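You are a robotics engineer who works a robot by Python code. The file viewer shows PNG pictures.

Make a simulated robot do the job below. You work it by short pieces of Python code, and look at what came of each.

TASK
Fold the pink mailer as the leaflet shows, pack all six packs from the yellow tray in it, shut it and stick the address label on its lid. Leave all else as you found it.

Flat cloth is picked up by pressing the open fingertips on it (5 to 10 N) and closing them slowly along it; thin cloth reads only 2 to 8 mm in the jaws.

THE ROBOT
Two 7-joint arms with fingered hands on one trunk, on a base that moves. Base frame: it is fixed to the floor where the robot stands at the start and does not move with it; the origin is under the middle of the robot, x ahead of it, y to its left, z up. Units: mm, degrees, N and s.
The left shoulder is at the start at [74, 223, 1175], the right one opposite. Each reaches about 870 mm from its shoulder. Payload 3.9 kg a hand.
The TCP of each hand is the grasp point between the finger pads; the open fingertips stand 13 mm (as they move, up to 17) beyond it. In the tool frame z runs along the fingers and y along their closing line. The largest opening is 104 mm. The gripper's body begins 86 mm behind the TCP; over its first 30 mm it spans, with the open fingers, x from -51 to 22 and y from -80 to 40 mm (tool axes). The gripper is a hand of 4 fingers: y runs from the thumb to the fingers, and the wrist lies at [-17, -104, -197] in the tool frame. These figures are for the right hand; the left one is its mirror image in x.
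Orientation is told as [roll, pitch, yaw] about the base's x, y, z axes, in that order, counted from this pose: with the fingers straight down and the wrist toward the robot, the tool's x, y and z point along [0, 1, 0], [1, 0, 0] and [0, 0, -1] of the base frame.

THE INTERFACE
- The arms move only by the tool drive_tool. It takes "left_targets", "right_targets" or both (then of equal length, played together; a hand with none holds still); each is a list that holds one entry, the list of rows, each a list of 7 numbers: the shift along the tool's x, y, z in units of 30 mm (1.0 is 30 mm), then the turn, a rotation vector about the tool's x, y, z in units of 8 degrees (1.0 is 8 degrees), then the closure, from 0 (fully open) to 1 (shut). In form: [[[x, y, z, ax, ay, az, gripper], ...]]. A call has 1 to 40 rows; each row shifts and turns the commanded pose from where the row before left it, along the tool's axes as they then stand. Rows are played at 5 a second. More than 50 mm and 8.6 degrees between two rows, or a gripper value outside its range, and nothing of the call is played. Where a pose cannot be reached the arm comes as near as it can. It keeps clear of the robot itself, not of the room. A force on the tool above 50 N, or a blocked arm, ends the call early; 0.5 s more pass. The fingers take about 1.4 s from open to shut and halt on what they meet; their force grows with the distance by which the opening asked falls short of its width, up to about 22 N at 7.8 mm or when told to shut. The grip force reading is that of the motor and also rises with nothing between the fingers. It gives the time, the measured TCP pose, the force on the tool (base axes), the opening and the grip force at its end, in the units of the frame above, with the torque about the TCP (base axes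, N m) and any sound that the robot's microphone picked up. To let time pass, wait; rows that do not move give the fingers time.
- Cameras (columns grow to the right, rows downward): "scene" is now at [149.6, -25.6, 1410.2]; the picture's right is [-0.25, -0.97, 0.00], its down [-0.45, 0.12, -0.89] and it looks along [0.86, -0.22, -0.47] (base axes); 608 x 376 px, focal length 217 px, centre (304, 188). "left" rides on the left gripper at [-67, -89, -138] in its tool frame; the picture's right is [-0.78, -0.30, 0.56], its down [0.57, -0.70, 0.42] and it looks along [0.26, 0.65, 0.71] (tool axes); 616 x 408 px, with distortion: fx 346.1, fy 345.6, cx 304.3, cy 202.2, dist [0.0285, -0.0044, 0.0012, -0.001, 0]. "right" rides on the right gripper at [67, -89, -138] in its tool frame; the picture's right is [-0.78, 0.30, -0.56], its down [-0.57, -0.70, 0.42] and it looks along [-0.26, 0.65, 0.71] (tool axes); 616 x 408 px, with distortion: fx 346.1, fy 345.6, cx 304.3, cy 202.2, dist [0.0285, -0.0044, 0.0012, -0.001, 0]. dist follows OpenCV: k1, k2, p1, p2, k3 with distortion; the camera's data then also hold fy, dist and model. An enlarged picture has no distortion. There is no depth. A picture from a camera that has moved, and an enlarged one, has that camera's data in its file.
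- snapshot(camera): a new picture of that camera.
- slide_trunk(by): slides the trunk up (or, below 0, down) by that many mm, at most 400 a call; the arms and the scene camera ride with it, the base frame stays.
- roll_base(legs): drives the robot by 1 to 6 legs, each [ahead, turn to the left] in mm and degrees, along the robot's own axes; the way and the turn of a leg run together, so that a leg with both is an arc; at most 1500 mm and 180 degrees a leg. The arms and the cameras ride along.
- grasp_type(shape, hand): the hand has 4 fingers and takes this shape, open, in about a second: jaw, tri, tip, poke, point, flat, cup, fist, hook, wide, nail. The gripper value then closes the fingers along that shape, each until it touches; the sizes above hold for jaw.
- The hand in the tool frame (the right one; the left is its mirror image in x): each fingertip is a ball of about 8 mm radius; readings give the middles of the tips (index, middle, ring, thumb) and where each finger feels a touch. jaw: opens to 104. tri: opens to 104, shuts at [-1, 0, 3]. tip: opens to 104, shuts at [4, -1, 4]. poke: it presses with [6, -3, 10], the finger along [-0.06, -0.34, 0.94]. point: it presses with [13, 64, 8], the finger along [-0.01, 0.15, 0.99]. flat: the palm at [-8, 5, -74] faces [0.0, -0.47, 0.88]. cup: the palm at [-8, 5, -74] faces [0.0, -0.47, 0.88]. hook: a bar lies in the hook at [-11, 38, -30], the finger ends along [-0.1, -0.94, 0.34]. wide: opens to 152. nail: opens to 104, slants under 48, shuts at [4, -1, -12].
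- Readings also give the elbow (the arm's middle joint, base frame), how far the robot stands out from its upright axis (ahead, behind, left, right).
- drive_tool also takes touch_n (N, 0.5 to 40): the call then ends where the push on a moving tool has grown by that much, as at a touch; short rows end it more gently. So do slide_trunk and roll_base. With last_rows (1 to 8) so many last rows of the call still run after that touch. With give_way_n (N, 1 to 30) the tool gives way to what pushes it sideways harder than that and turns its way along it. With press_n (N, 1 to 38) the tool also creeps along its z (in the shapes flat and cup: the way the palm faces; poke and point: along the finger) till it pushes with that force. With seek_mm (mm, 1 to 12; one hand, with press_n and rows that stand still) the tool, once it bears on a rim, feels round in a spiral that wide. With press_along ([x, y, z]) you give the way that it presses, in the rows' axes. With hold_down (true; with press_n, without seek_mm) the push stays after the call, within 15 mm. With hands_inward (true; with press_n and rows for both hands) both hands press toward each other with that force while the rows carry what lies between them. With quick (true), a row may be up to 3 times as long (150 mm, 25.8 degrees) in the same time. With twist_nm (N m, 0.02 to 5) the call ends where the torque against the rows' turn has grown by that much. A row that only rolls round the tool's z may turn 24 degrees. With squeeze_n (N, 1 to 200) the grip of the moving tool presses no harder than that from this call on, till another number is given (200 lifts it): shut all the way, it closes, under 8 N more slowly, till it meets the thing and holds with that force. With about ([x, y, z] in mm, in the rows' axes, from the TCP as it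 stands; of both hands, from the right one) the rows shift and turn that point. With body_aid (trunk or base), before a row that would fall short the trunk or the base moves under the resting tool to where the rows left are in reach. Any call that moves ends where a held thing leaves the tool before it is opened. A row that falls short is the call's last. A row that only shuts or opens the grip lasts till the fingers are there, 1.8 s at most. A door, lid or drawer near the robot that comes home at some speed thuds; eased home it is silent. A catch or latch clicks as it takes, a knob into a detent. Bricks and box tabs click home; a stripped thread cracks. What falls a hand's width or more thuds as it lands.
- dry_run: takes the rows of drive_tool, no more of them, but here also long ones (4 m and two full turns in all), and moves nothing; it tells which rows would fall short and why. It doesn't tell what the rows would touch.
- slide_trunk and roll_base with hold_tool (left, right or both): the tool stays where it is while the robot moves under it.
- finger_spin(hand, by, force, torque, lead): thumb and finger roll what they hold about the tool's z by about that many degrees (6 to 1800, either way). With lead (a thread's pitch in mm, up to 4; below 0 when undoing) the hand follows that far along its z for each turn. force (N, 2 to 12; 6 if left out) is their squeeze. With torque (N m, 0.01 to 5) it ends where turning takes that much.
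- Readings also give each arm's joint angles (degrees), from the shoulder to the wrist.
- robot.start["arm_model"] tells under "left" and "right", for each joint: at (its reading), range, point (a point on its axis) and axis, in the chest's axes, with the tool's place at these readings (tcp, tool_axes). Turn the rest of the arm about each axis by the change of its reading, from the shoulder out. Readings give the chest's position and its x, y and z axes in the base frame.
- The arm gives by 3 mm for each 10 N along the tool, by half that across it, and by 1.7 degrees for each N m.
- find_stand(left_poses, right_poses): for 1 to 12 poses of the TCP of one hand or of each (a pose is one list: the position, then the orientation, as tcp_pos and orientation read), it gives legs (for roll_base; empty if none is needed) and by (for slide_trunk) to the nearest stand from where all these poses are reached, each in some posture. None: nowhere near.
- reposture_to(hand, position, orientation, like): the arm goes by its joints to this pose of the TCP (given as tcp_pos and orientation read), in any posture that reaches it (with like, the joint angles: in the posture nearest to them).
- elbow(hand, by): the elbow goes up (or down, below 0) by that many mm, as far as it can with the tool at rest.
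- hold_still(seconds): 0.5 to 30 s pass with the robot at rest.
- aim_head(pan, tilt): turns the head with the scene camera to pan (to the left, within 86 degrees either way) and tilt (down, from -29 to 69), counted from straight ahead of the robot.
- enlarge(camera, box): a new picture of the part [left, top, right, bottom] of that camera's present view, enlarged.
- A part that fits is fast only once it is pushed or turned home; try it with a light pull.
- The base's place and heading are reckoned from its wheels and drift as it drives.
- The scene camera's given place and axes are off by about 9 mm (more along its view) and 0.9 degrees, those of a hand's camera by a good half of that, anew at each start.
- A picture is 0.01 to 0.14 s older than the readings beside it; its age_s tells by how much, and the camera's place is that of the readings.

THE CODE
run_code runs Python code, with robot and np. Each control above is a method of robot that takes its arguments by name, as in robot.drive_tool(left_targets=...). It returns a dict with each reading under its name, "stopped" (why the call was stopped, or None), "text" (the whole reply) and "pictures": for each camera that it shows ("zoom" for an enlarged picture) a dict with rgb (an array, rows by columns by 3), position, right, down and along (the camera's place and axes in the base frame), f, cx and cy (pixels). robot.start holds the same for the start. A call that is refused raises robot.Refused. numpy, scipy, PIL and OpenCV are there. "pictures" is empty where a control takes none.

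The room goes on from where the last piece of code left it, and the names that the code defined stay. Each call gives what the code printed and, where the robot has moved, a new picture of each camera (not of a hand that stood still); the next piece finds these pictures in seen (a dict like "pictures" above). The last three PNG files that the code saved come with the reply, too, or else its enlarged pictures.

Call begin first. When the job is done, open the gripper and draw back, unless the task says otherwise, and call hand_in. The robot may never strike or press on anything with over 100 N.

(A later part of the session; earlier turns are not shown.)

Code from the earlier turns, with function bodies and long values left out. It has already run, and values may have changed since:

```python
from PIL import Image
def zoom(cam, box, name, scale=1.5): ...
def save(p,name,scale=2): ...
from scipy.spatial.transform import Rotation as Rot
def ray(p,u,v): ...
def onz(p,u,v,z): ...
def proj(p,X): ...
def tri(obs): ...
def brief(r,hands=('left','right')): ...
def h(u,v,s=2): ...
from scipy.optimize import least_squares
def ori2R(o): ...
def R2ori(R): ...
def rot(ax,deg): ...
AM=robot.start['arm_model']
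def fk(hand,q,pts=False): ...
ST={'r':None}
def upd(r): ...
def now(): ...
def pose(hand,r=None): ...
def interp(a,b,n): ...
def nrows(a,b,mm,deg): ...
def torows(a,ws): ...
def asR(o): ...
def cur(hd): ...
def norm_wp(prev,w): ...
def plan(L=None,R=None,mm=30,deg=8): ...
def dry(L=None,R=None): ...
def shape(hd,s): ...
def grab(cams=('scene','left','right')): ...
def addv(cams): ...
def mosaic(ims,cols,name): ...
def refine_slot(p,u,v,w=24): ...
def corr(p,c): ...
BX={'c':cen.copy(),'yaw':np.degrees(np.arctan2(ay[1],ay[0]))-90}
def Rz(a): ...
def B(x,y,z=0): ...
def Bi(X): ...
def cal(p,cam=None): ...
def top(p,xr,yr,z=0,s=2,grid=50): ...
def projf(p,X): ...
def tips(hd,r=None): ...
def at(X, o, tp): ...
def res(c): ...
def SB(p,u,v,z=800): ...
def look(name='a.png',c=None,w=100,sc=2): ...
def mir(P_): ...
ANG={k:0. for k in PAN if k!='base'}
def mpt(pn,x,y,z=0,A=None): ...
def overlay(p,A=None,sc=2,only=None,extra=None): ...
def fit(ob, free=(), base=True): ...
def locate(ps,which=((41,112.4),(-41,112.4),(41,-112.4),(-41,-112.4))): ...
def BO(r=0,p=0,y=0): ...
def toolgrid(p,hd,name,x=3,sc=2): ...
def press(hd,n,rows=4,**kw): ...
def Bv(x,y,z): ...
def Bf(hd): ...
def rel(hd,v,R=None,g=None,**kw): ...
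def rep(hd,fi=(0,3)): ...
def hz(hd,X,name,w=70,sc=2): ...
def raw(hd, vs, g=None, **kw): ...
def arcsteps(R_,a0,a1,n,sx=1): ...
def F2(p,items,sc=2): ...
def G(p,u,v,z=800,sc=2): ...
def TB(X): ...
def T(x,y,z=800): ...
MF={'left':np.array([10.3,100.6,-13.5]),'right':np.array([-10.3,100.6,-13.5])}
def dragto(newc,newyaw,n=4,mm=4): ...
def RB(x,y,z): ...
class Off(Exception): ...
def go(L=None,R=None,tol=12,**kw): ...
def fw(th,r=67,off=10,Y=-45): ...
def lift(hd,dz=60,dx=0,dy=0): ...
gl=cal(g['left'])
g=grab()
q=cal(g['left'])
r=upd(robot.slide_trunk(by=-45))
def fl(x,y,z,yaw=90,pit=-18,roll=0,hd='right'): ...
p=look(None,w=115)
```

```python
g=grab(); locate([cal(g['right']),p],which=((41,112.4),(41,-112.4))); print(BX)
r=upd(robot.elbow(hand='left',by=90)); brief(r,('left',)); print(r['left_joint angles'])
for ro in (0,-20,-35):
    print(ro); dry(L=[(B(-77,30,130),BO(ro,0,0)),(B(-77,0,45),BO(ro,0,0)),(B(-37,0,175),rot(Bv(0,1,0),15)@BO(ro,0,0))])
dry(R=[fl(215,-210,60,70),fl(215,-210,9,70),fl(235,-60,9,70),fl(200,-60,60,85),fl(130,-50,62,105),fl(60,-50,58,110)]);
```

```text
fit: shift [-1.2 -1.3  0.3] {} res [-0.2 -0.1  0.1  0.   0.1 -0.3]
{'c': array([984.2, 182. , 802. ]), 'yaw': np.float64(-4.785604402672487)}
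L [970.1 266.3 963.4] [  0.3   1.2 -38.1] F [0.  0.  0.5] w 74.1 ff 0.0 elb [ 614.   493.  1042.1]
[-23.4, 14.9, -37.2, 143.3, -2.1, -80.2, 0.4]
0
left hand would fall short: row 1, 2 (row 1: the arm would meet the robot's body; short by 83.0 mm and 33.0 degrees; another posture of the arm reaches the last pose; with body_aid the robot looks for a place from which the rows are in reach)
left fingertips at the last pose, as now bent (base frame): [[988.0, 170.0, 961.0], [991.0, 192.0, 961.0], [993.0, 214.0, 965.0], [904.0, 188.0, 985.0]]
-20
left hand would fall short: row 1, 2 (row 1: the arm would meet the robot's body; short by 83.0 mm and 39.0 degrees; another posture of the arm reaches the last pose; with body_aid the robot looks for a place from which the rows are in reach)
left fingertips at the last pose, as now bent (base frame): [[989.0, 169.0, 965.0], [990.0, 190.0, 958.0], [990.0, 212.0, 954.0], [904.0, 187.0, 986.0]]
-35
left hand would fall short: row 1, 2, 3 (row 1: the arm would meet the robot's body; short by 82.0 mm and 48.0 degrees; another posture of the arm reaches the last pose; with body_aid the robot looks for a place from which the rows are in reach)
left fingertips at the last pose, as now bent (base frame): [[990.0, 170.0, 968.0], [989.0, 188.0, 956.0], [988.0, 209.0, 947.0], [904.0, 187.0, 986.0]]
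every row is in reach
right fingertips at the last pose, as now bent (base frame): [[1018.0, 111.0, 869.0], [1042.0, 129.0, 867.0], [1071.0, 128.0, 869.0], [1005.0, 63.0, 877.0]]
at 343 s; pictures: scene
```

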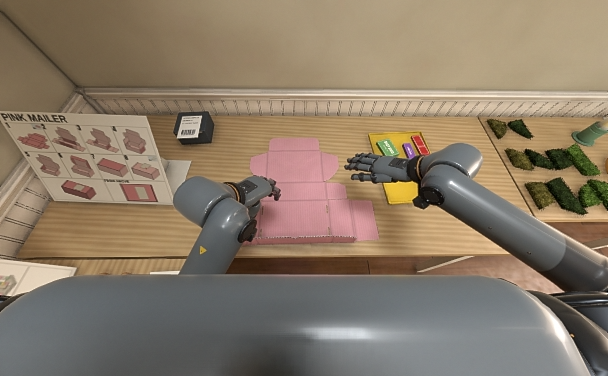

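```python
def PL(w): return [float(v) for v in list(w[0])+list(R2ori(asR(w[1])))]
for ro in (0,-25,-45):
    Lp=[(B(-77,0,110),BO(ro,0,0)),(B(-77,0,45),BO(ro,0,0)),(B(-37,0,175),rot(Bv(0,1,0),15)@BO(ro,0,0))]
    Rp=[fl(215,-210,9,70),fl(235,-60,9,70)]
    r=robot.find_stand(left_poses=[PL(w) for w in Lp],right_poses=[PL(w) for w in Rp]); print(ro,r['text'])
def ik(hd,w,q0=None,elbow_w=0):
    r=ST['r']; C=np.array(r['chest position']);CA=np.array(r['chest axes']).T
    pt=CA.T@(w[0]-C); Rt=CA.T@asR(w[1]); q0=np.array(r[hd+'_joint angles'] if q0 is None else q0,float); lo,hi=np.array(AM[hd]['range']).T
    def res(q):
        p_,R_=fk(hd,q); return np.r_[p_-pt,np.degrees(Rot.from_matrix(R_@Rt.T).as_rotvec())*4,(q-q0)*0.01]
    s=least_squares(res,np.clip(q0,lo+.1,hi-.1),bounds=(lo,hi)); J=fk(hd,s.x,True)[2]
    return s.x,np.linalg.norm(s.fun[:6]),J[3],J[5]
for ro in (0,-25,-45):
    for w in [(B(-77,0,45),BO(ro,0,0)),(B(-37,0,175),rot(Bv(0,1,0),15)@BO(ro,0,0))]: print(ro,*ik('left',w))
print(fk('left',ST['r']['left_joint angles'],True)[2])
```

```text
0 legs: []
by: -400.0
-25 legs: []
by: -500.0
-45 legs: [[0.0, -90.0], [75.0, 0.0], [0.0, 105.0]]
by: -100.0
0 [-33.6   8.2 -56.3 114.7 -49.5 -63.   53.9] 0.004842451715288974 [ -83.9  227.6 -250.1] [ 189.7   20.1 -263.7]
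0 [ -15.7   -7.9  -52.5  126.3  -32.7 -103.1   32.6] 0.0023288415746009353 [  13.3  158.6 -278.1] [ 284.    22.9 -113.3]
-25 [-53.8  -5.6 -41.8 123.1 -15.4 -38.3  18.5] 0.003763971862088127 [-142.5  146.5 -193.7] [ 187.2  101.6 -289.2]
-25 [-29.   -7.7 -44.3 137.1 -14.8 -87.9  33.2] 0.0016036075777557358 [ -44.5  156.6 -260.7] [ 275.   104.2 -138. ]
-45 [-49.4   2.6 -32.3 125.4  24.8 -35.4   7.1] 0.0026145023293829557 [-138.8  195.6 -209. ] [ 185.7  154.1 -333.2]
-45 [-38.6  -9.1 -35.1 141.    6.6 -76.6  29.7] 0.0007543508452175699 [ -80.8  147.3 -240.6] [ 262.1  156.4 -180.5]
[array([ 69.8, 153.5,   0.1]), array([ 61.6, 222.5,   1.7]), array([ 27.2, 242.8, -75.4]), array([ -31. ,  275.3, -268.8]), array([  62.6,  215.4, -247.9]), array([ 271.4,  156.5, -145.8]), array([ 299. ,  140. , -190.4])]
at 343 s; pictures: scene
```

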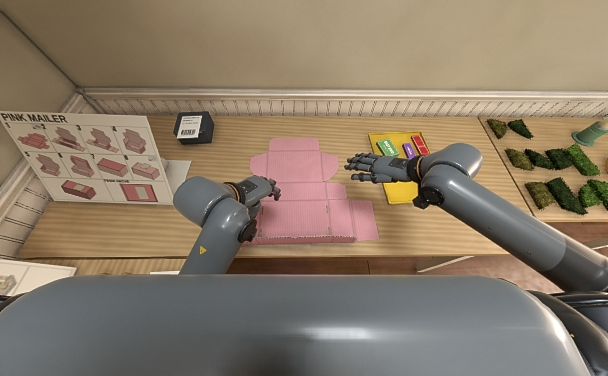

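```python
dry(L=[(B(0,40,140),BO(0,5,-15)),(B(-40,0,110),BO(0,5,0)),(B(-77,0,98),BO(0,5,0)),(B(-77,0,45),BO(0,0,0)),(B(-57,0,110),BO(0,8,0)),(B(-37,0,175),BO(0,15,0))]);
```

```text
every row is in reach
left fingertips at the last pose, as now bent (base frame): [[988.0, 170.0, 961.0], [991.0, 192.0, 961.0], [993.0, 214.0, 965.0], [904.0, 188.0, 985.0]]
at 343 s; pictures: scene
```

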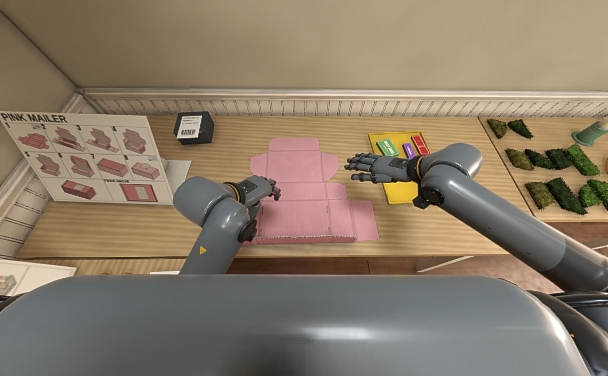

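```python
go(L=[(B(0,40,140),BO(0,5,-15),0.3),(B(-40,0,112),BO(0,5,0),0.5),(B(-78,0,100),BO(0,5,0),0.5)],mm=20,deg=5,quiet=True)
go(R=fl(215,-195,60,70),mm=20,deg=5,quiet=True)
go(L=(B(-78,0,45),BO(0,0,0),0.6),mm=8,touch_n=4,quiet=True); rep('left',(0,1,3))
go(L=(None,None,0.85),pad=2,quiet=True); go(L=(None,None,1.0),pad=4,squeeze_n=15); 
go(L=[(B(-70,0,80),BO(0,4,0)),(B(-57,0,125),BO(0,9,0)),(B(-37,0,175),BO(0,15,0))],mm=8,deg=3)
g=grab(('right',)); save(g['right'],'a.png')
```

```text
l tips [array([-50. ,  -9.7,  41.4]), array([-50.5,   9. ,  41.1]), array([-107.2,   -1.7,   42.5])] F [ 0.5 -0.6  0.1] touch None 
L [906.1 187.  846.9] [-0.2 -0.1 -4.6] F [ 0.3  0.2 -0.3] w 0.5 ff 15.1 elb [ 619.   502.8 1040.2]
  > left_touch: [[-7.4, 0.9, 3.1], [11.3, -0.2, 2.8], [29.7, -1.3, 0.1], [0.5, -2.5, 2.4]]
L [949.1 185.8 977.7] [ 0.  15.1 -4.9] F [0.2 1.1 0. ] w 0.2 ff 15.4 elb [ 696.3  419.9 1012.7]
  > left_touch: [[-8.0, 1.1, 3.1], [10.6, 0.5, 3.8], [28.7, -0.4, 0.3], [0.3, -2.7, 2.8]]
at 359 s; pictures: scene, right, left, a.png
```

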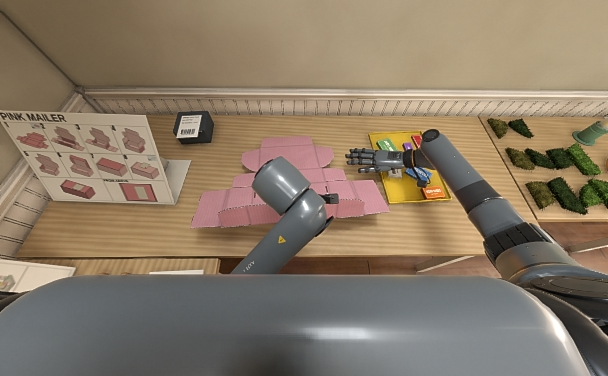

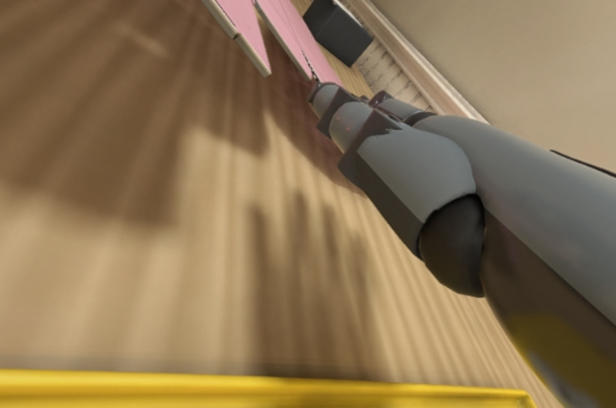

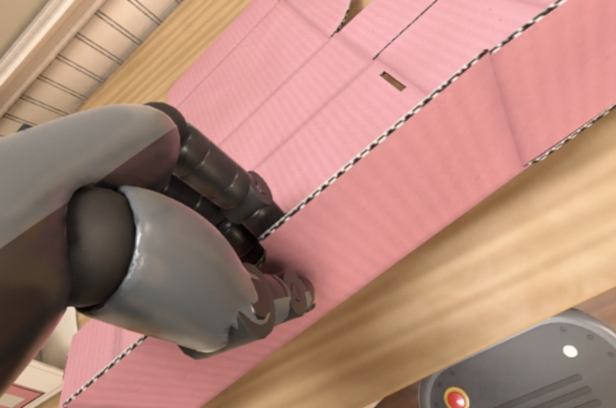

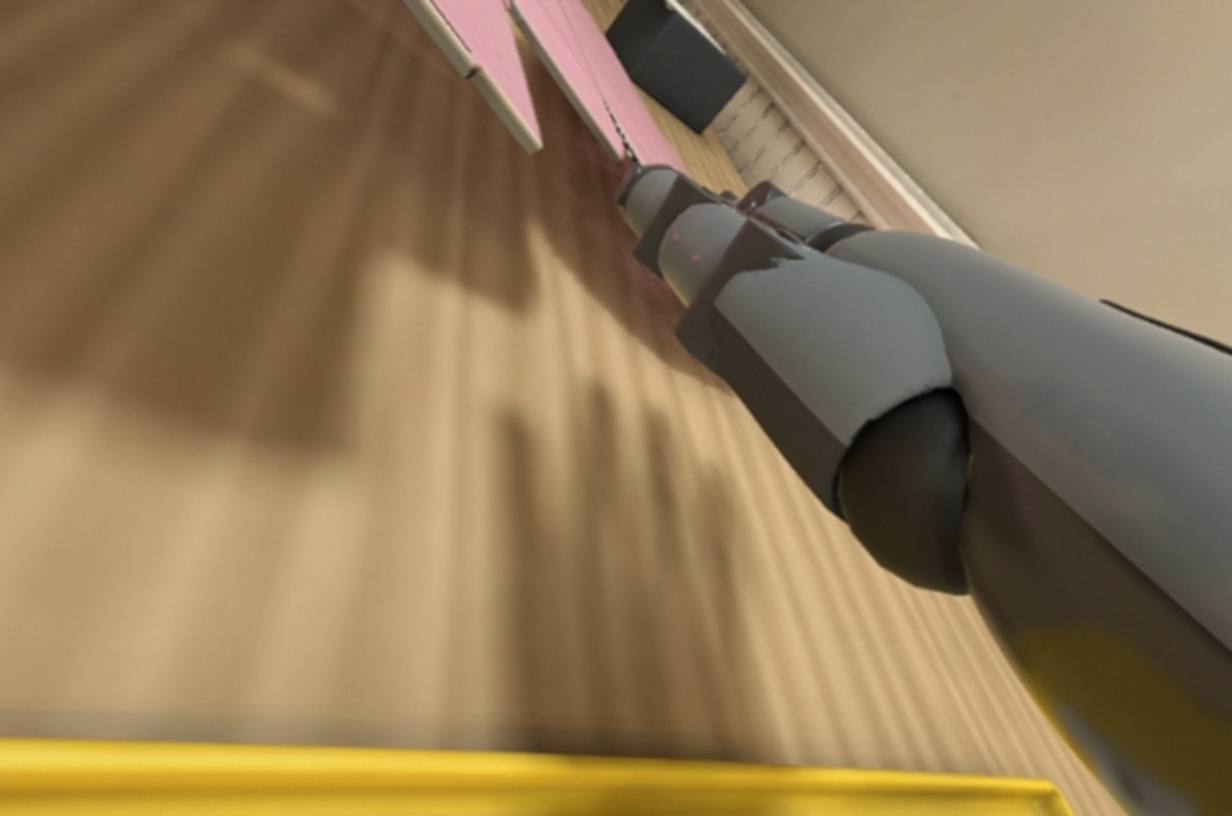

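```python
go(R=fl(205,-195,9,70),mm=5,touch_n=3,quiet=True); rep('right',(0,1,2,3))
g=grab(('right',)); gr=cal(g['right']); save(gr,'a.png')
p=look('b.png',c=B(150,-150,20),w=60)
```

```text
r tips [array([ 177.9, -196.1,   18.5]), array([ 206.4, -193.7,   16.1]), array([ 229.9, -213.3,   18. ]), array([ 137.7, -227.8,   27.2])] F [-0.5 -0.5 -0.6] touch None
at 362 s; pictures: scene, right, a.png, b.png
```

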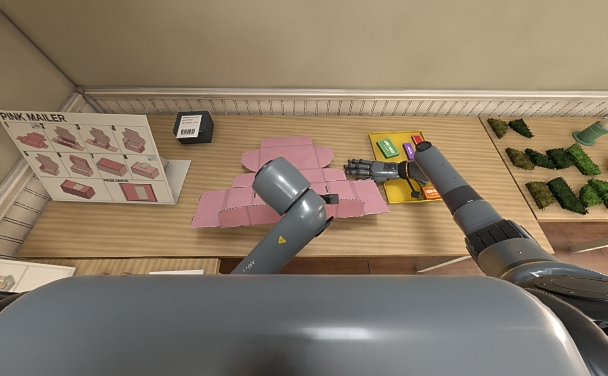

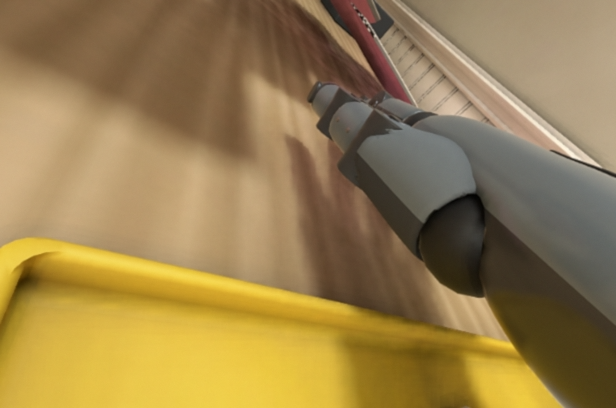

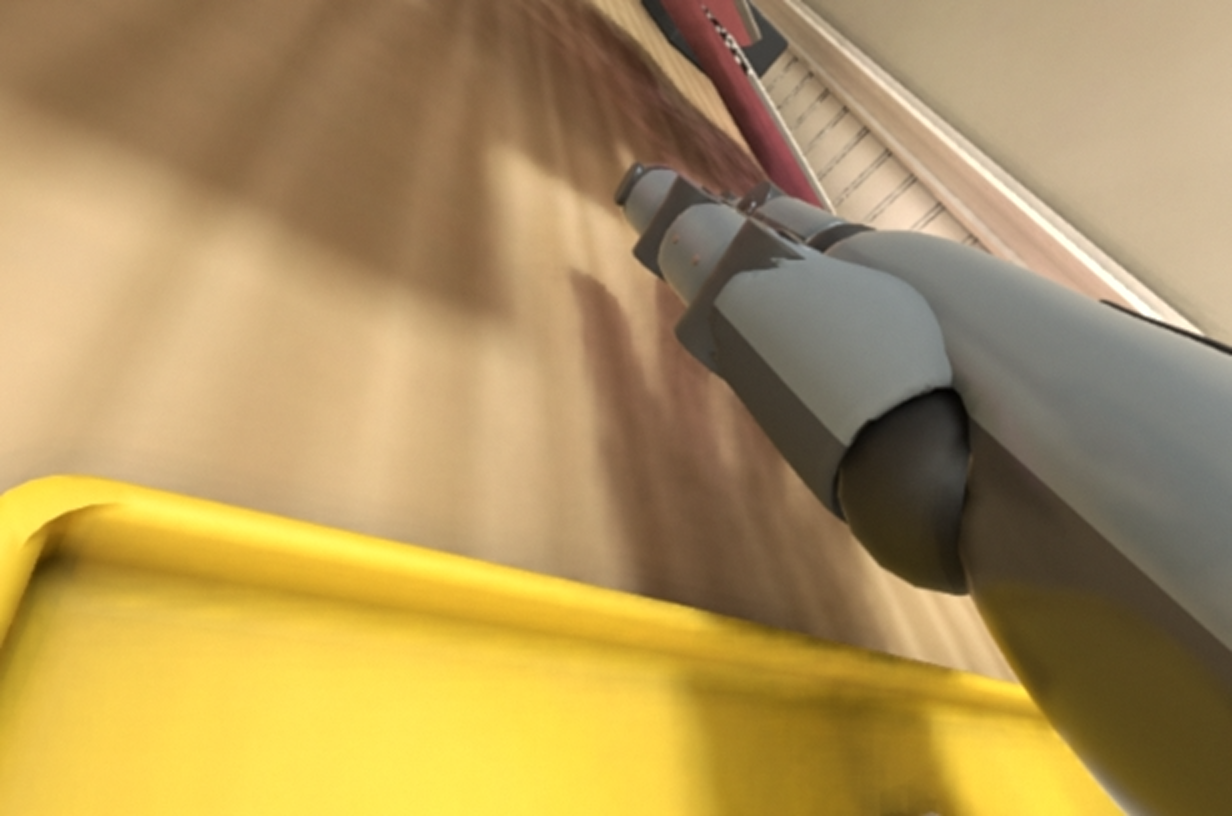

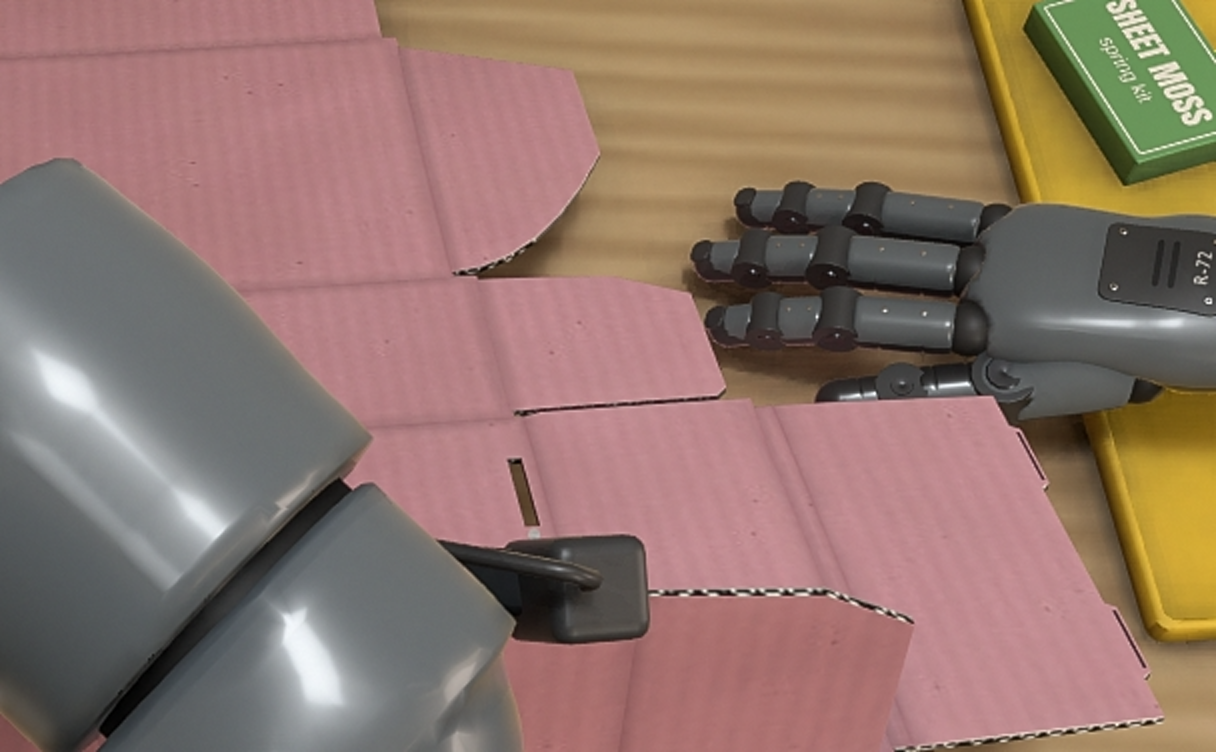

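```python
print(ST['r']['right_fingertips'])
for w in ([fl(225,-130,8,75),fl(240,-65,8,85)],[fl(225,-130,8,72),fl(240,-65,8,80)]): dry(R=w)
```

```text
[[15.1, 94.9, -24.8], [-10.8, 105.7, -18.7], [-39.6, 96.4, -23.6], [41.9, 56.1, -46.5]]
right hand would fall short: row 2 (row 2: the arm is stretched; short by 25.0 mm and 4.0 degrees; the last pose is in reach with the trunk moved by -150.0 mm; with body_aid the robot looks for a place from which the rows are in reach)
right fingertips at the last pose, as now bent (base frame): [[1191.0, 93.0, 819.0], [1220.0, 101.0, 817.0], [1246.0, 86.0, 819.0], [1158.0, 55.0, 827.0]]
every row is in reach
right fingertips at the last pose, as now bent (base frame): [[1191.0, 96.0, 819.0], [1220.0, 101.0, 817.0], [1245.0, 84.0, 819.0], [1155.0, 60.0, 827.0]]
at 362 s; pictures: scene
```

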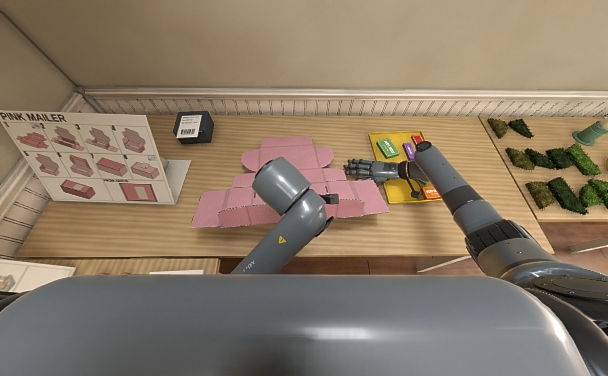

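```python
r=go(R=[fl(225,-130,8,72),fl(238,-68,8,78)],mm=8,deg=3,touch_n=3,quiet=True); rep('right',(0,1,2,3))
if not r['stopped']:
    go(L=[(B(-57,0,125),BO(0,9,0)),(B(-72,0,80),BO(0,4,0)),(B(-80,0,52),BO(0,0,0))],mm=8,deg=3,quiet=True); rep('left',(0,3)); rep('right',(1,))
    go(L=(B(-80,0,43),),mm=1.5,touch_n=3,quiet=True); rep('left',(0,3))
p=look('b.png',w=115)
```

```text
r tips [array([212.7, -70.6,  16.7]), array([240.5, -64. ,  14.1]), array([266.6, -80. ,  15.6]), array([ 177.6, -107.9,   25.6])] F [0.4 0.3 0.1] touch [None, None, [-38.5, 68.0, -64.8], None] 
  off left [-3.1  0.  -0.6] 0.0
l tips [array([-75.8,  -7.3,  46.7]), array([-91.6,  -0.1,  48.3])] F [ 0.4 -0.3  0.1] touch [[-7.6, 2.3, 3.2], [10.1, -2.0, 2.7], [28.5, -4.6, 0.6], [1.5, -3.4, 3.1]] 
r tips [array([239.7, -63.6,  14.2])] F [-0.6  0.2 -1.2] touch [None, [-10.3, 67.9, -65.6], None, None] 
l tips [array([-71. ,  -7.5,  39.4]), array([-86.9,  -0.3,  41. ])] F [-0.3  0.3  0.6] touch [[-8.3, 1.6, 4.2], [9.4, -2.0, 3.4], [28.2, -5.3, -0.1], [1.1, -2.3, 3.2]] stopped in row 6 (left hand): the force on the tool changed
at 373 s; pictures: scene, right, left, b.png
```

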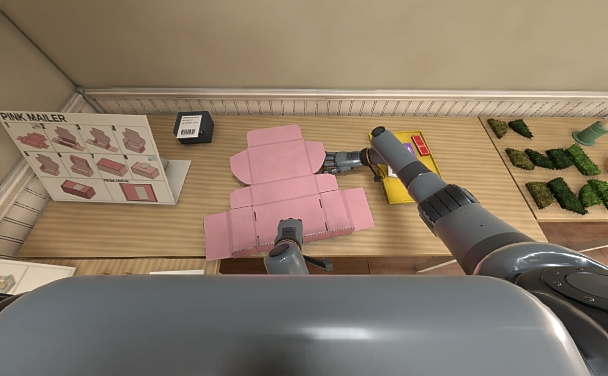

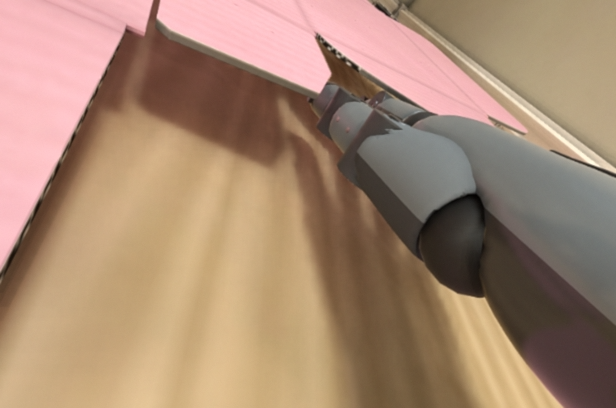

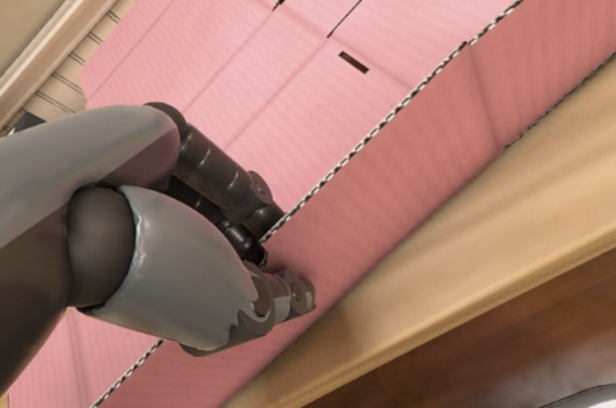

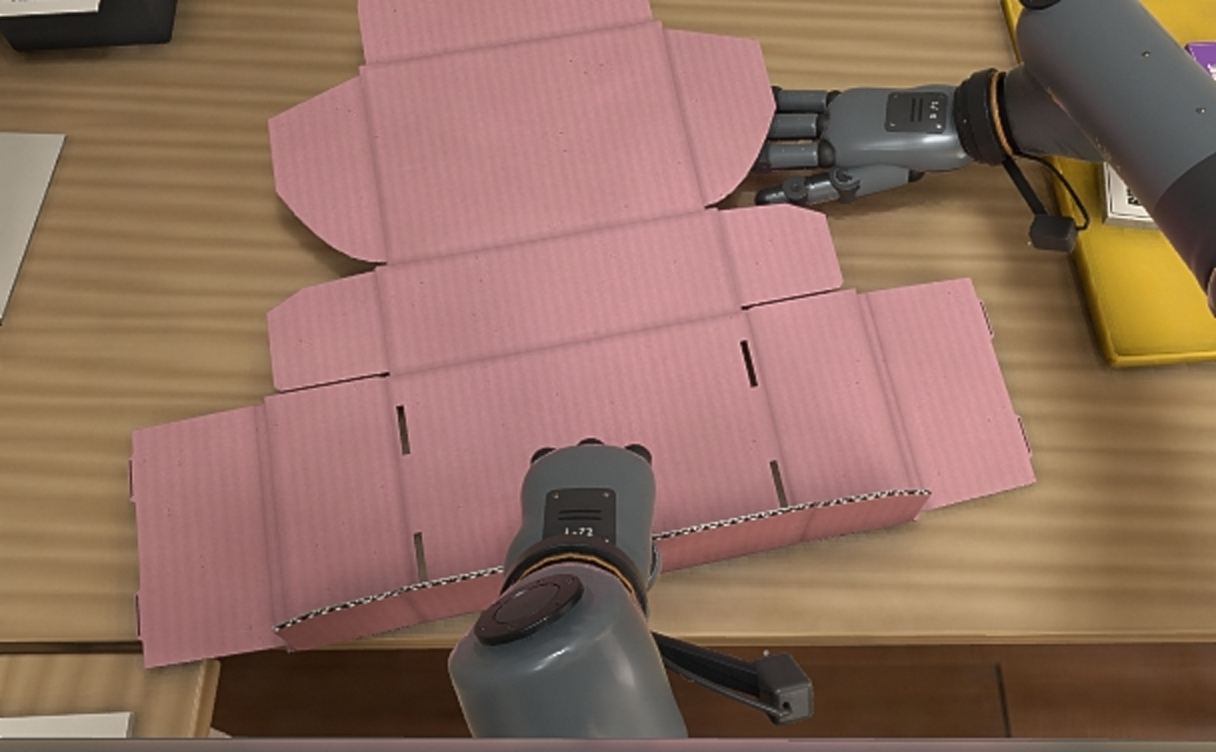

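```python
go(L=(B(-76,0,75),BO(0,3,0)),mm=8,quiet=True)
go(L=(B(-76,0,75),BO(0,3,-13)),deg=2,quiet=True); rep('left',(0,3)); rep('right',(1,))
go(L=(B(-78,0,52),BO(0,0,-13)),mm=6,quiet=True)
go(L=(B(-78,0,42),),mm=1.5,touch_n=3,quiet=True); rep('left',(0,3)); rep('right',(1,))
p=look('b.png',w=115)
```

```text
l tips [array([-70.7,  -8.3,  71.6]), array([-84.5,   3.8,  74. ])] F [-0.   1.4 -1.4] touch [[-9.0, 3.3, 3.2], [9.6, -2.4, 3.1], None, [1.4, -3.0, 3.2]] 
r tips [array([240. , -63.7,  14.2])] F [ 0.2 -0.9 -0.5] touch None 
l tips [array([-70.1,  -9.9,  39.3]), array([-83.6,   1.1,  41.5])] F [0.5 1.4 3.3] touch [[-9.3, 3.9, 4.0], [9.0, -1.8, 3.3], None, [1.4, -3.1, 2.7]] 
r tips [array([239.7, -63.5,  14.3])] F [-0.6 -1.6 -0.7] touch None
at 380 s; pictures: scene, right, left, b.png
```

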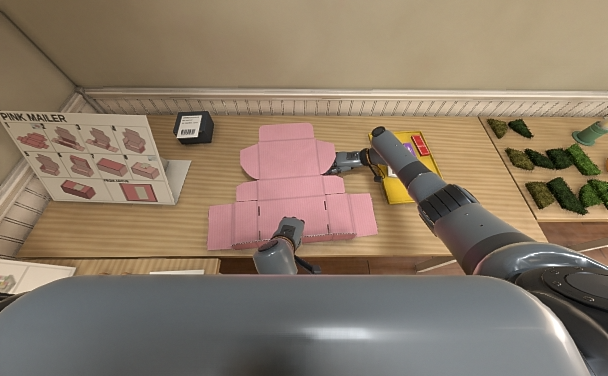

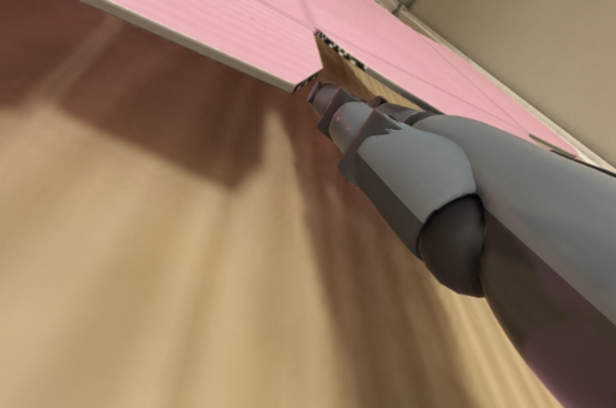

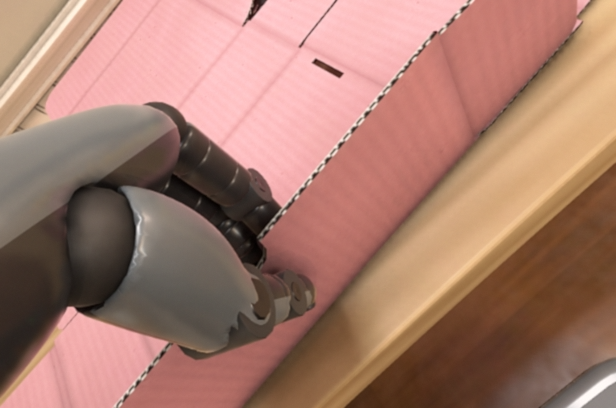

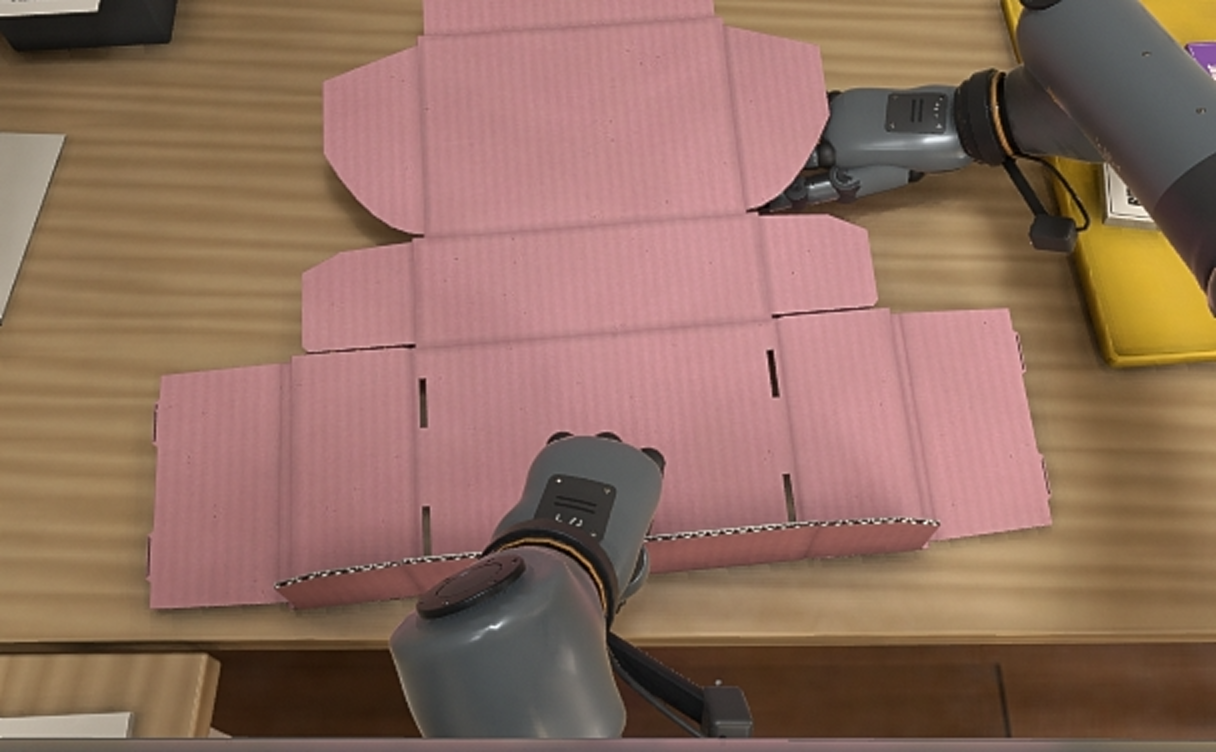

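```python
go(L=(None,None,0.6),pad=2,quiet=True,squeeze_n=200)
go(L=[(B(-76,0,100),BO(0,5,-13),0.6),(B(-20,60,130),BO(0,5,-40),0.6),(B(-10,140,150),BO(0,-10,-80),0.6)],mm=15,deg=5,quiet=True,tol=15)
shape('left','flat')
p=look('a.png',w=115)
```

```text
at 387 s; pictures: scene, left, a.png
```

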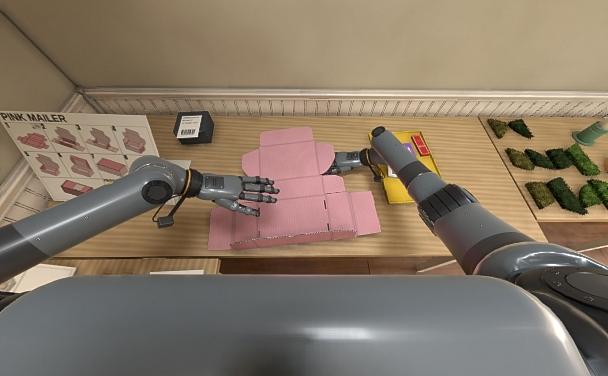

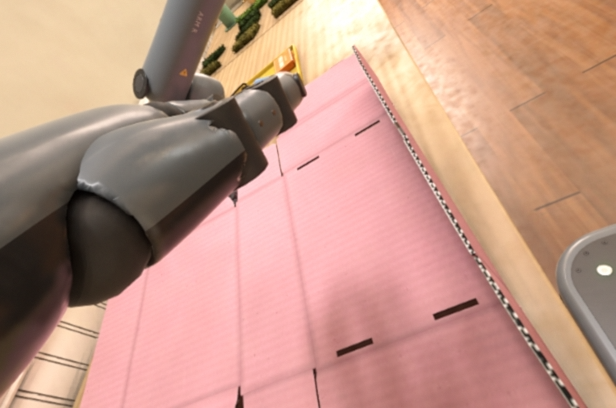

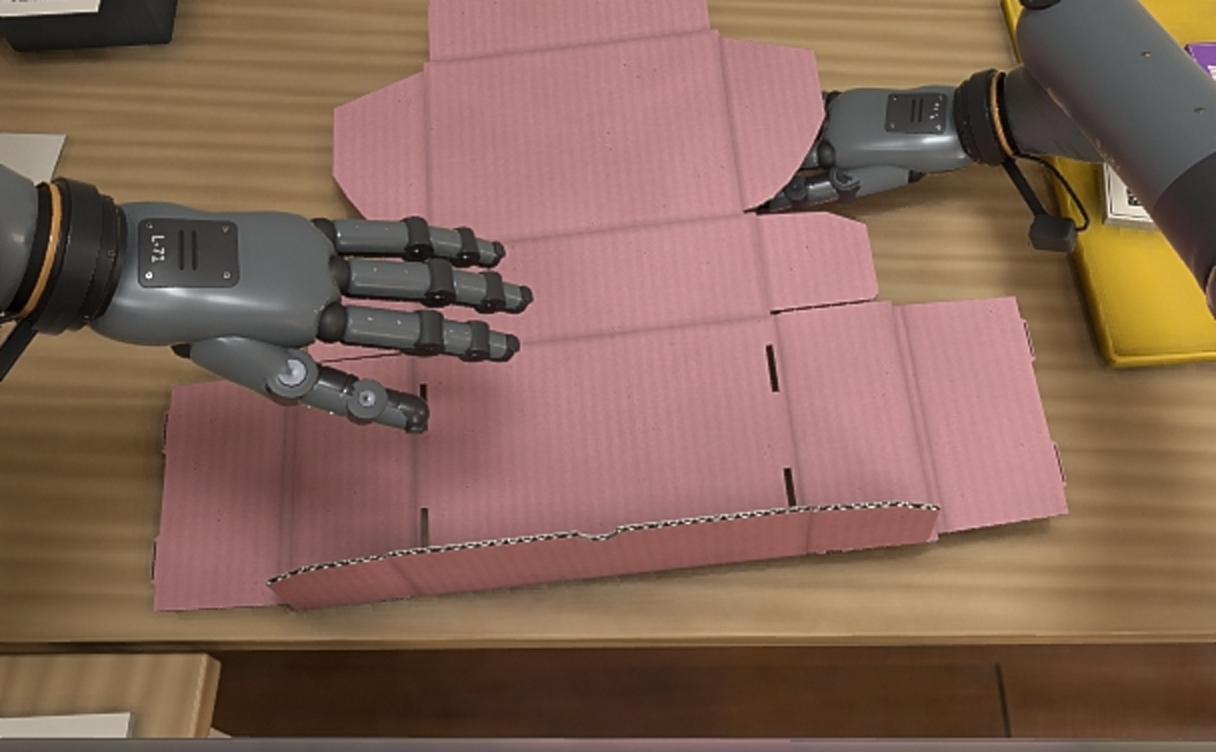

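```python
fit(F2(p,[((155,610),'iL',(-71,275,1)),((171,385),'iL',(71,275,5)),((1068,514),'iR',(-71,-275,20)),((772,368),'base',(41,-112.4,18))])); print(BX)
MF={'left':np.array([10.6,104.,-18.]),'right':np.array([-10.6,104.,-18.])}
go(L=fl(-3,35,50,-90,-10,hd='left'),mm=15,deg=5,quiet=True)
go(L=fl(-3,35,25,-90,-10,hd='left'),mm=5,quiet=True); rep('left',(0,1,2,3))
go(L=fl(-3,35,0,-90,-10,hd='left'),mm=2,touch_n=6,quiet=True); rep('left',(0,1,2,3))
press('left',20,rows=8,hold_down=True,press_along=[float(v) for v in pose('left')[1].T@[0,0,-1]]); rep('left',(0,1,2,3))
p=look('a.png',w=115)
```

```text
fit: shift [-0.1  4.8  4.1] {} res [-0.8 -0.6  2.6  1.4 -2.  -0.8  0.4  1.1]
{'c': array([984.1, 186.8, 802. ]), 'yaw': np.float64(-0.6995970032245022)}
l tips [array([-29.2,  47.4,  26.2]), array([-2.8, 33.4, 26.7]), array([25. , 42.8, 29.6]), array([-54.5,  87.7,  45.2])] F [-0.1  0.3 -0.8] touch None 
l tips [array([-30.6,  44.8,  15.2]), array([-1.8, 34.9, 13.4]), array([24.9, 45.1, 14.1]), array([-54.8,  89. ,  29.6])] F [-0.7 -1.7  4.1] touch [None, [10.5, 105.4, -14.2], [38.7, 95.4, -17.5], None] stopped in row 13 (left hand): the force on the tool changed
L [971.8 319.1 763.5] [  0.6 -13.1 -90.5] F [-0.6  3.2 17.3] w 0.0 ff 0.0 elb [ 747.7  645.2 1115.6]
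  > left_touch: [[-17.2, 94.9, -18.3], [12.1, 105.6, -16.8], [39.2, 96.1, -18.4], -]
  > right_touch: [[17.7, 64.6, -64.8], -, -, -]
l tips [array([-30. ,  44.5,   7.6]), array([-2.8, 32.3,  6.1]), array([24.4, 43.5,  8.1]), array([-55.1,  87.8,  19.2])] F [-0.6  3.2 17.3] touch [[-17.2, 94.9, -18.3], [12.1, 105.6, -16.8], [39.2, 96.1, -18.4], None]
at 396 s; pictures: scene, right, left, a.png
```

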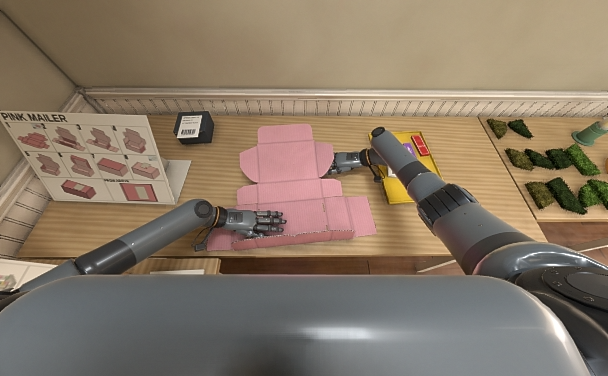

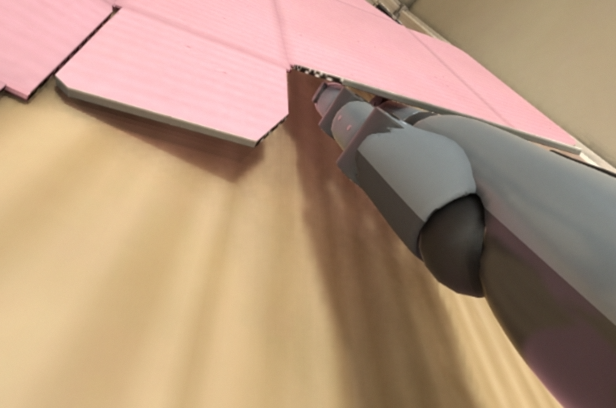

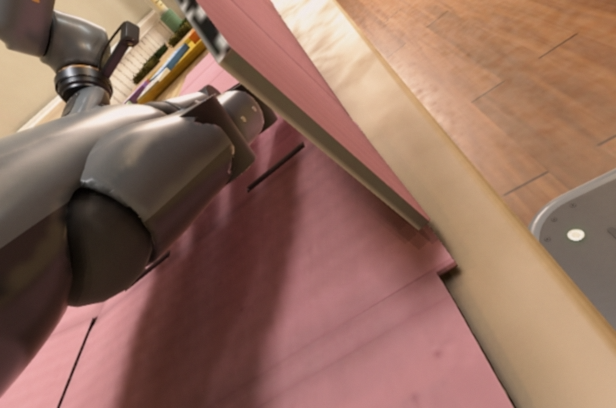

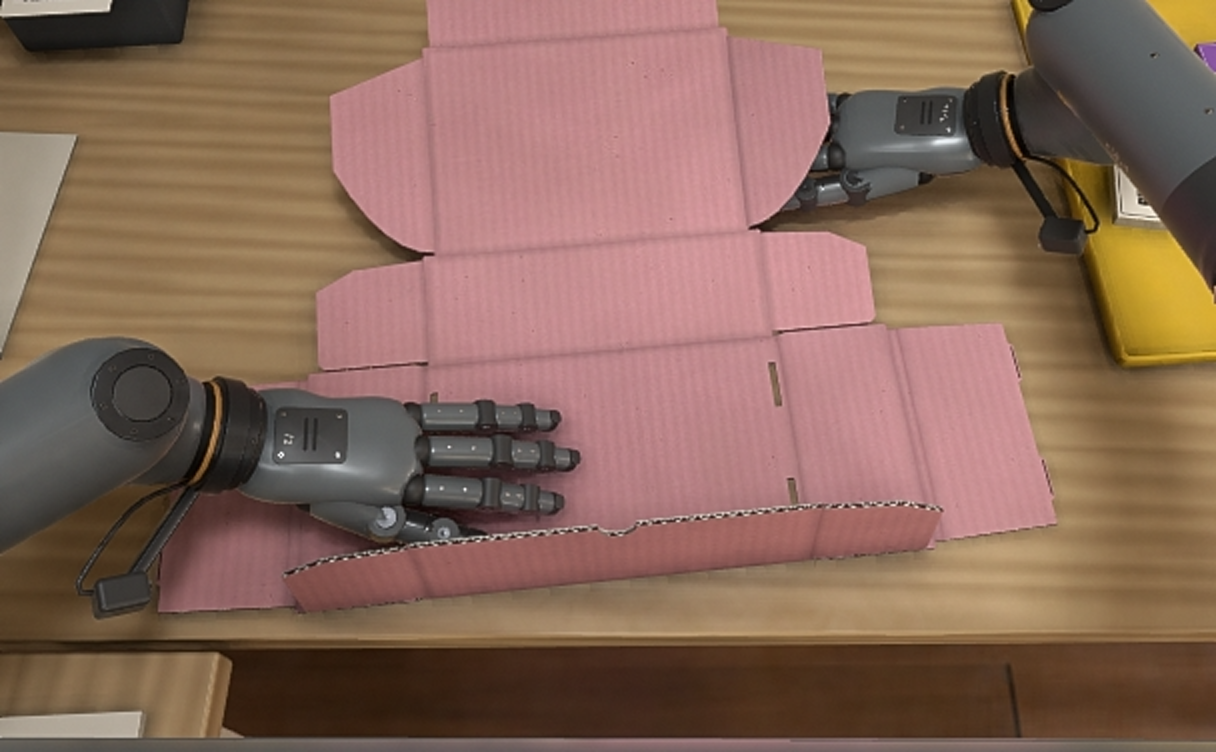

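```python
ANG['K']=12
fit(F2(p,[((159,612),'iL',(-71,275)),((1057,524),'iR',(-71,-275)),((1002,324),'iR',(71,-275)),((775,383),'base',(41,-112.4)),((428,363),'base',(79,116.5)),((408,546),'F',(-152,116)),((823,506),'F',(-152,-116)),((758,231),'K',(152,-116))]),free=['F','K']); print(BX)
rep('right',(0,1,2,3))
path=[fl(225,-65,45,80),fl(195,-45,75,92),fl(160,-35,90,105),fl(130,-25,85,118),fl(100,-15,72,128),fl(70,-10,62,130),fl(55,-10,50,130)]
dry(R=path)
q=None
for w in path:
    q,e,el,wr=ik('right',w,q); print(q,round(e,1),el,wr)
```

```text
fit: shift [-1.7  3.9  0.2] {'F': 95.9, 'K': 11.8} res [-0.2  0.4  0.8 -0.3  0.6 -0.7  0.1  0.2 -0.2 -0.5 -1.4  0.1  0.  -0.2  0.6  0.2]
{'c': array([982.4, 190.6, 802. ]), 'yaw': np.float64(-0.5394572744689808)}
r tips [array([204. , -95.4,  13.5]), array([232.9, -92.6,  13.2]), array([ 257.7, -109. ,   15. ]), array([ 168.4, -130.3,   24.6])] F [ 0.1 -2.4 -3.4] touch [[17.7, 64.6, -64.8], None, None, None] 
right hand would fall short: row 4, 5, 6 (row 4: the arm is stretched; short by 5.0 mm and 3.0 degrees; another posture of the arm reaches the last pose; with body_aid the robot looks for a place from which the rows are in reach)
right fingertips at the last pose, as now bent (base frame): [[1027.0, 155.0, 854.0], [1040.0, 181.0, 854.0], [1068.0, 192.0, 856.0], [1036.0, 107.0, 865.0]]
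[ 36.4  24.8 -31.6  50.3  98.6 -66.3 -91.4] 0.0 [ 273.9 -308.1 -196.7] [ 588.3 -277.8 -353.9]
[ 40.2  24.8 -33.6  50.9  99.3 -75.6 -94. ] 0.0 [ 288.5 -302.9 -184.2] [ 609.4 -257.9 -323.9]
[  45.6   22.   -35.8   45.2   99.5  -85.5 -101.1] 0.0 [ 308.3 -282.9 -169. ] [ 628.8 -235.9 -308.9]
[  56.8   10.2  -32.3   20.6   91.2  -94.7 -117.5] 2.9 [ 339.3 -211.7 -135.1] [ 644.6 -201.5 -311.8]
[  57.     7.5  -37.5   20.6   91.   -96.7 -122.4] 10.8 [ 336.4 -196.1 -138.3] [ 638.3 -167.3 -318.8]
[  55.5    6.2  -38.9   20.6   91.   -97.6 -123.8] 0.4 [ 330.8 -191.8 -146.6] [ 626.3 -157.7 -336.6]
[  60.2    0.8  -39.     5.8   90.9  -96.2 -131.7] 0.0 [ 335.3 -159.2 -129.5] [ 611.8 -159.2 -348.9]
at 396 s; pictures: scene
```

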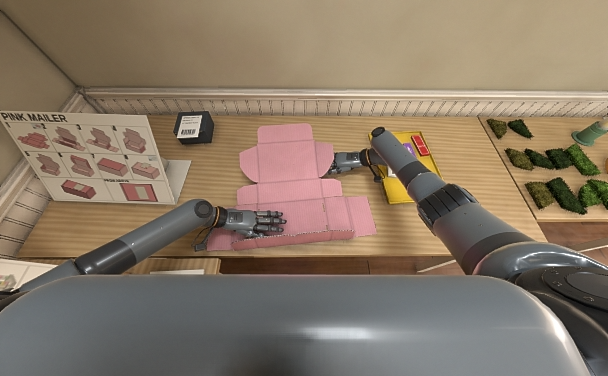

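```python
IF={'right':np.array([15.5,95,-24.]),'left':np.array([-15.5,95,-24.])}
def fi(x,y,z,yaw,pit=-18,hd='right'):
    o=BO(0,pit,yaw); return (at(B(x,y,z),o,IF[hd]),o,0)
def bw(th,r=66,y=-30):
    a=np.radians(th); return fi(76.5+r*np.cos(a)+10*np.sin(a),y,r*np.sin(a)-10*np.cos(a),115)
path=[fi(200,-80,45,80),fi(175,-60,75,92),fi(140,-45,88,105),fi(110,-35,80,113),bw(100)]
dry(R=path+[bw(120),bw(138)])
for w in path[:3]:
    go(R=w,mm=8,deg=3,quiet=True); rep('right',(0,3))
p=look('a.png',w=115)
```

```text
every row is in reach
right fingertips at the last pose, as now bent (base frame): [[1019.0, 160.0, 853.0], [1039.0, 182.0, 852.0], [1068.0, 185.0, 854.0], [1016.0, 112.0, 864.0]]
r tips [array([201.9, -77.8,  45.8]), array([ 172.4, -119.4,   56.2])] F [ 1.2 -1.4 -2.6] touch [None, None, None, [41.1, 41.4, -63.9]] 
r tips [array([175.3, -58.7,  75.3]), array([ 151.6, -104.8,   85.4])] F [ 1.9  0.1 -2.1] touch [None, None, None, [51.2, 62.3, -47.6]] 
r tips [array([136.1, -44.4,  87.7]), array([125. , -94.1,  97.3])] F [ 1.4  0.  -1.3] touch [None, None, None, [49.7, 64.1, -48.6]]
at 401 s; pictures: scene, right, left, a.png
```

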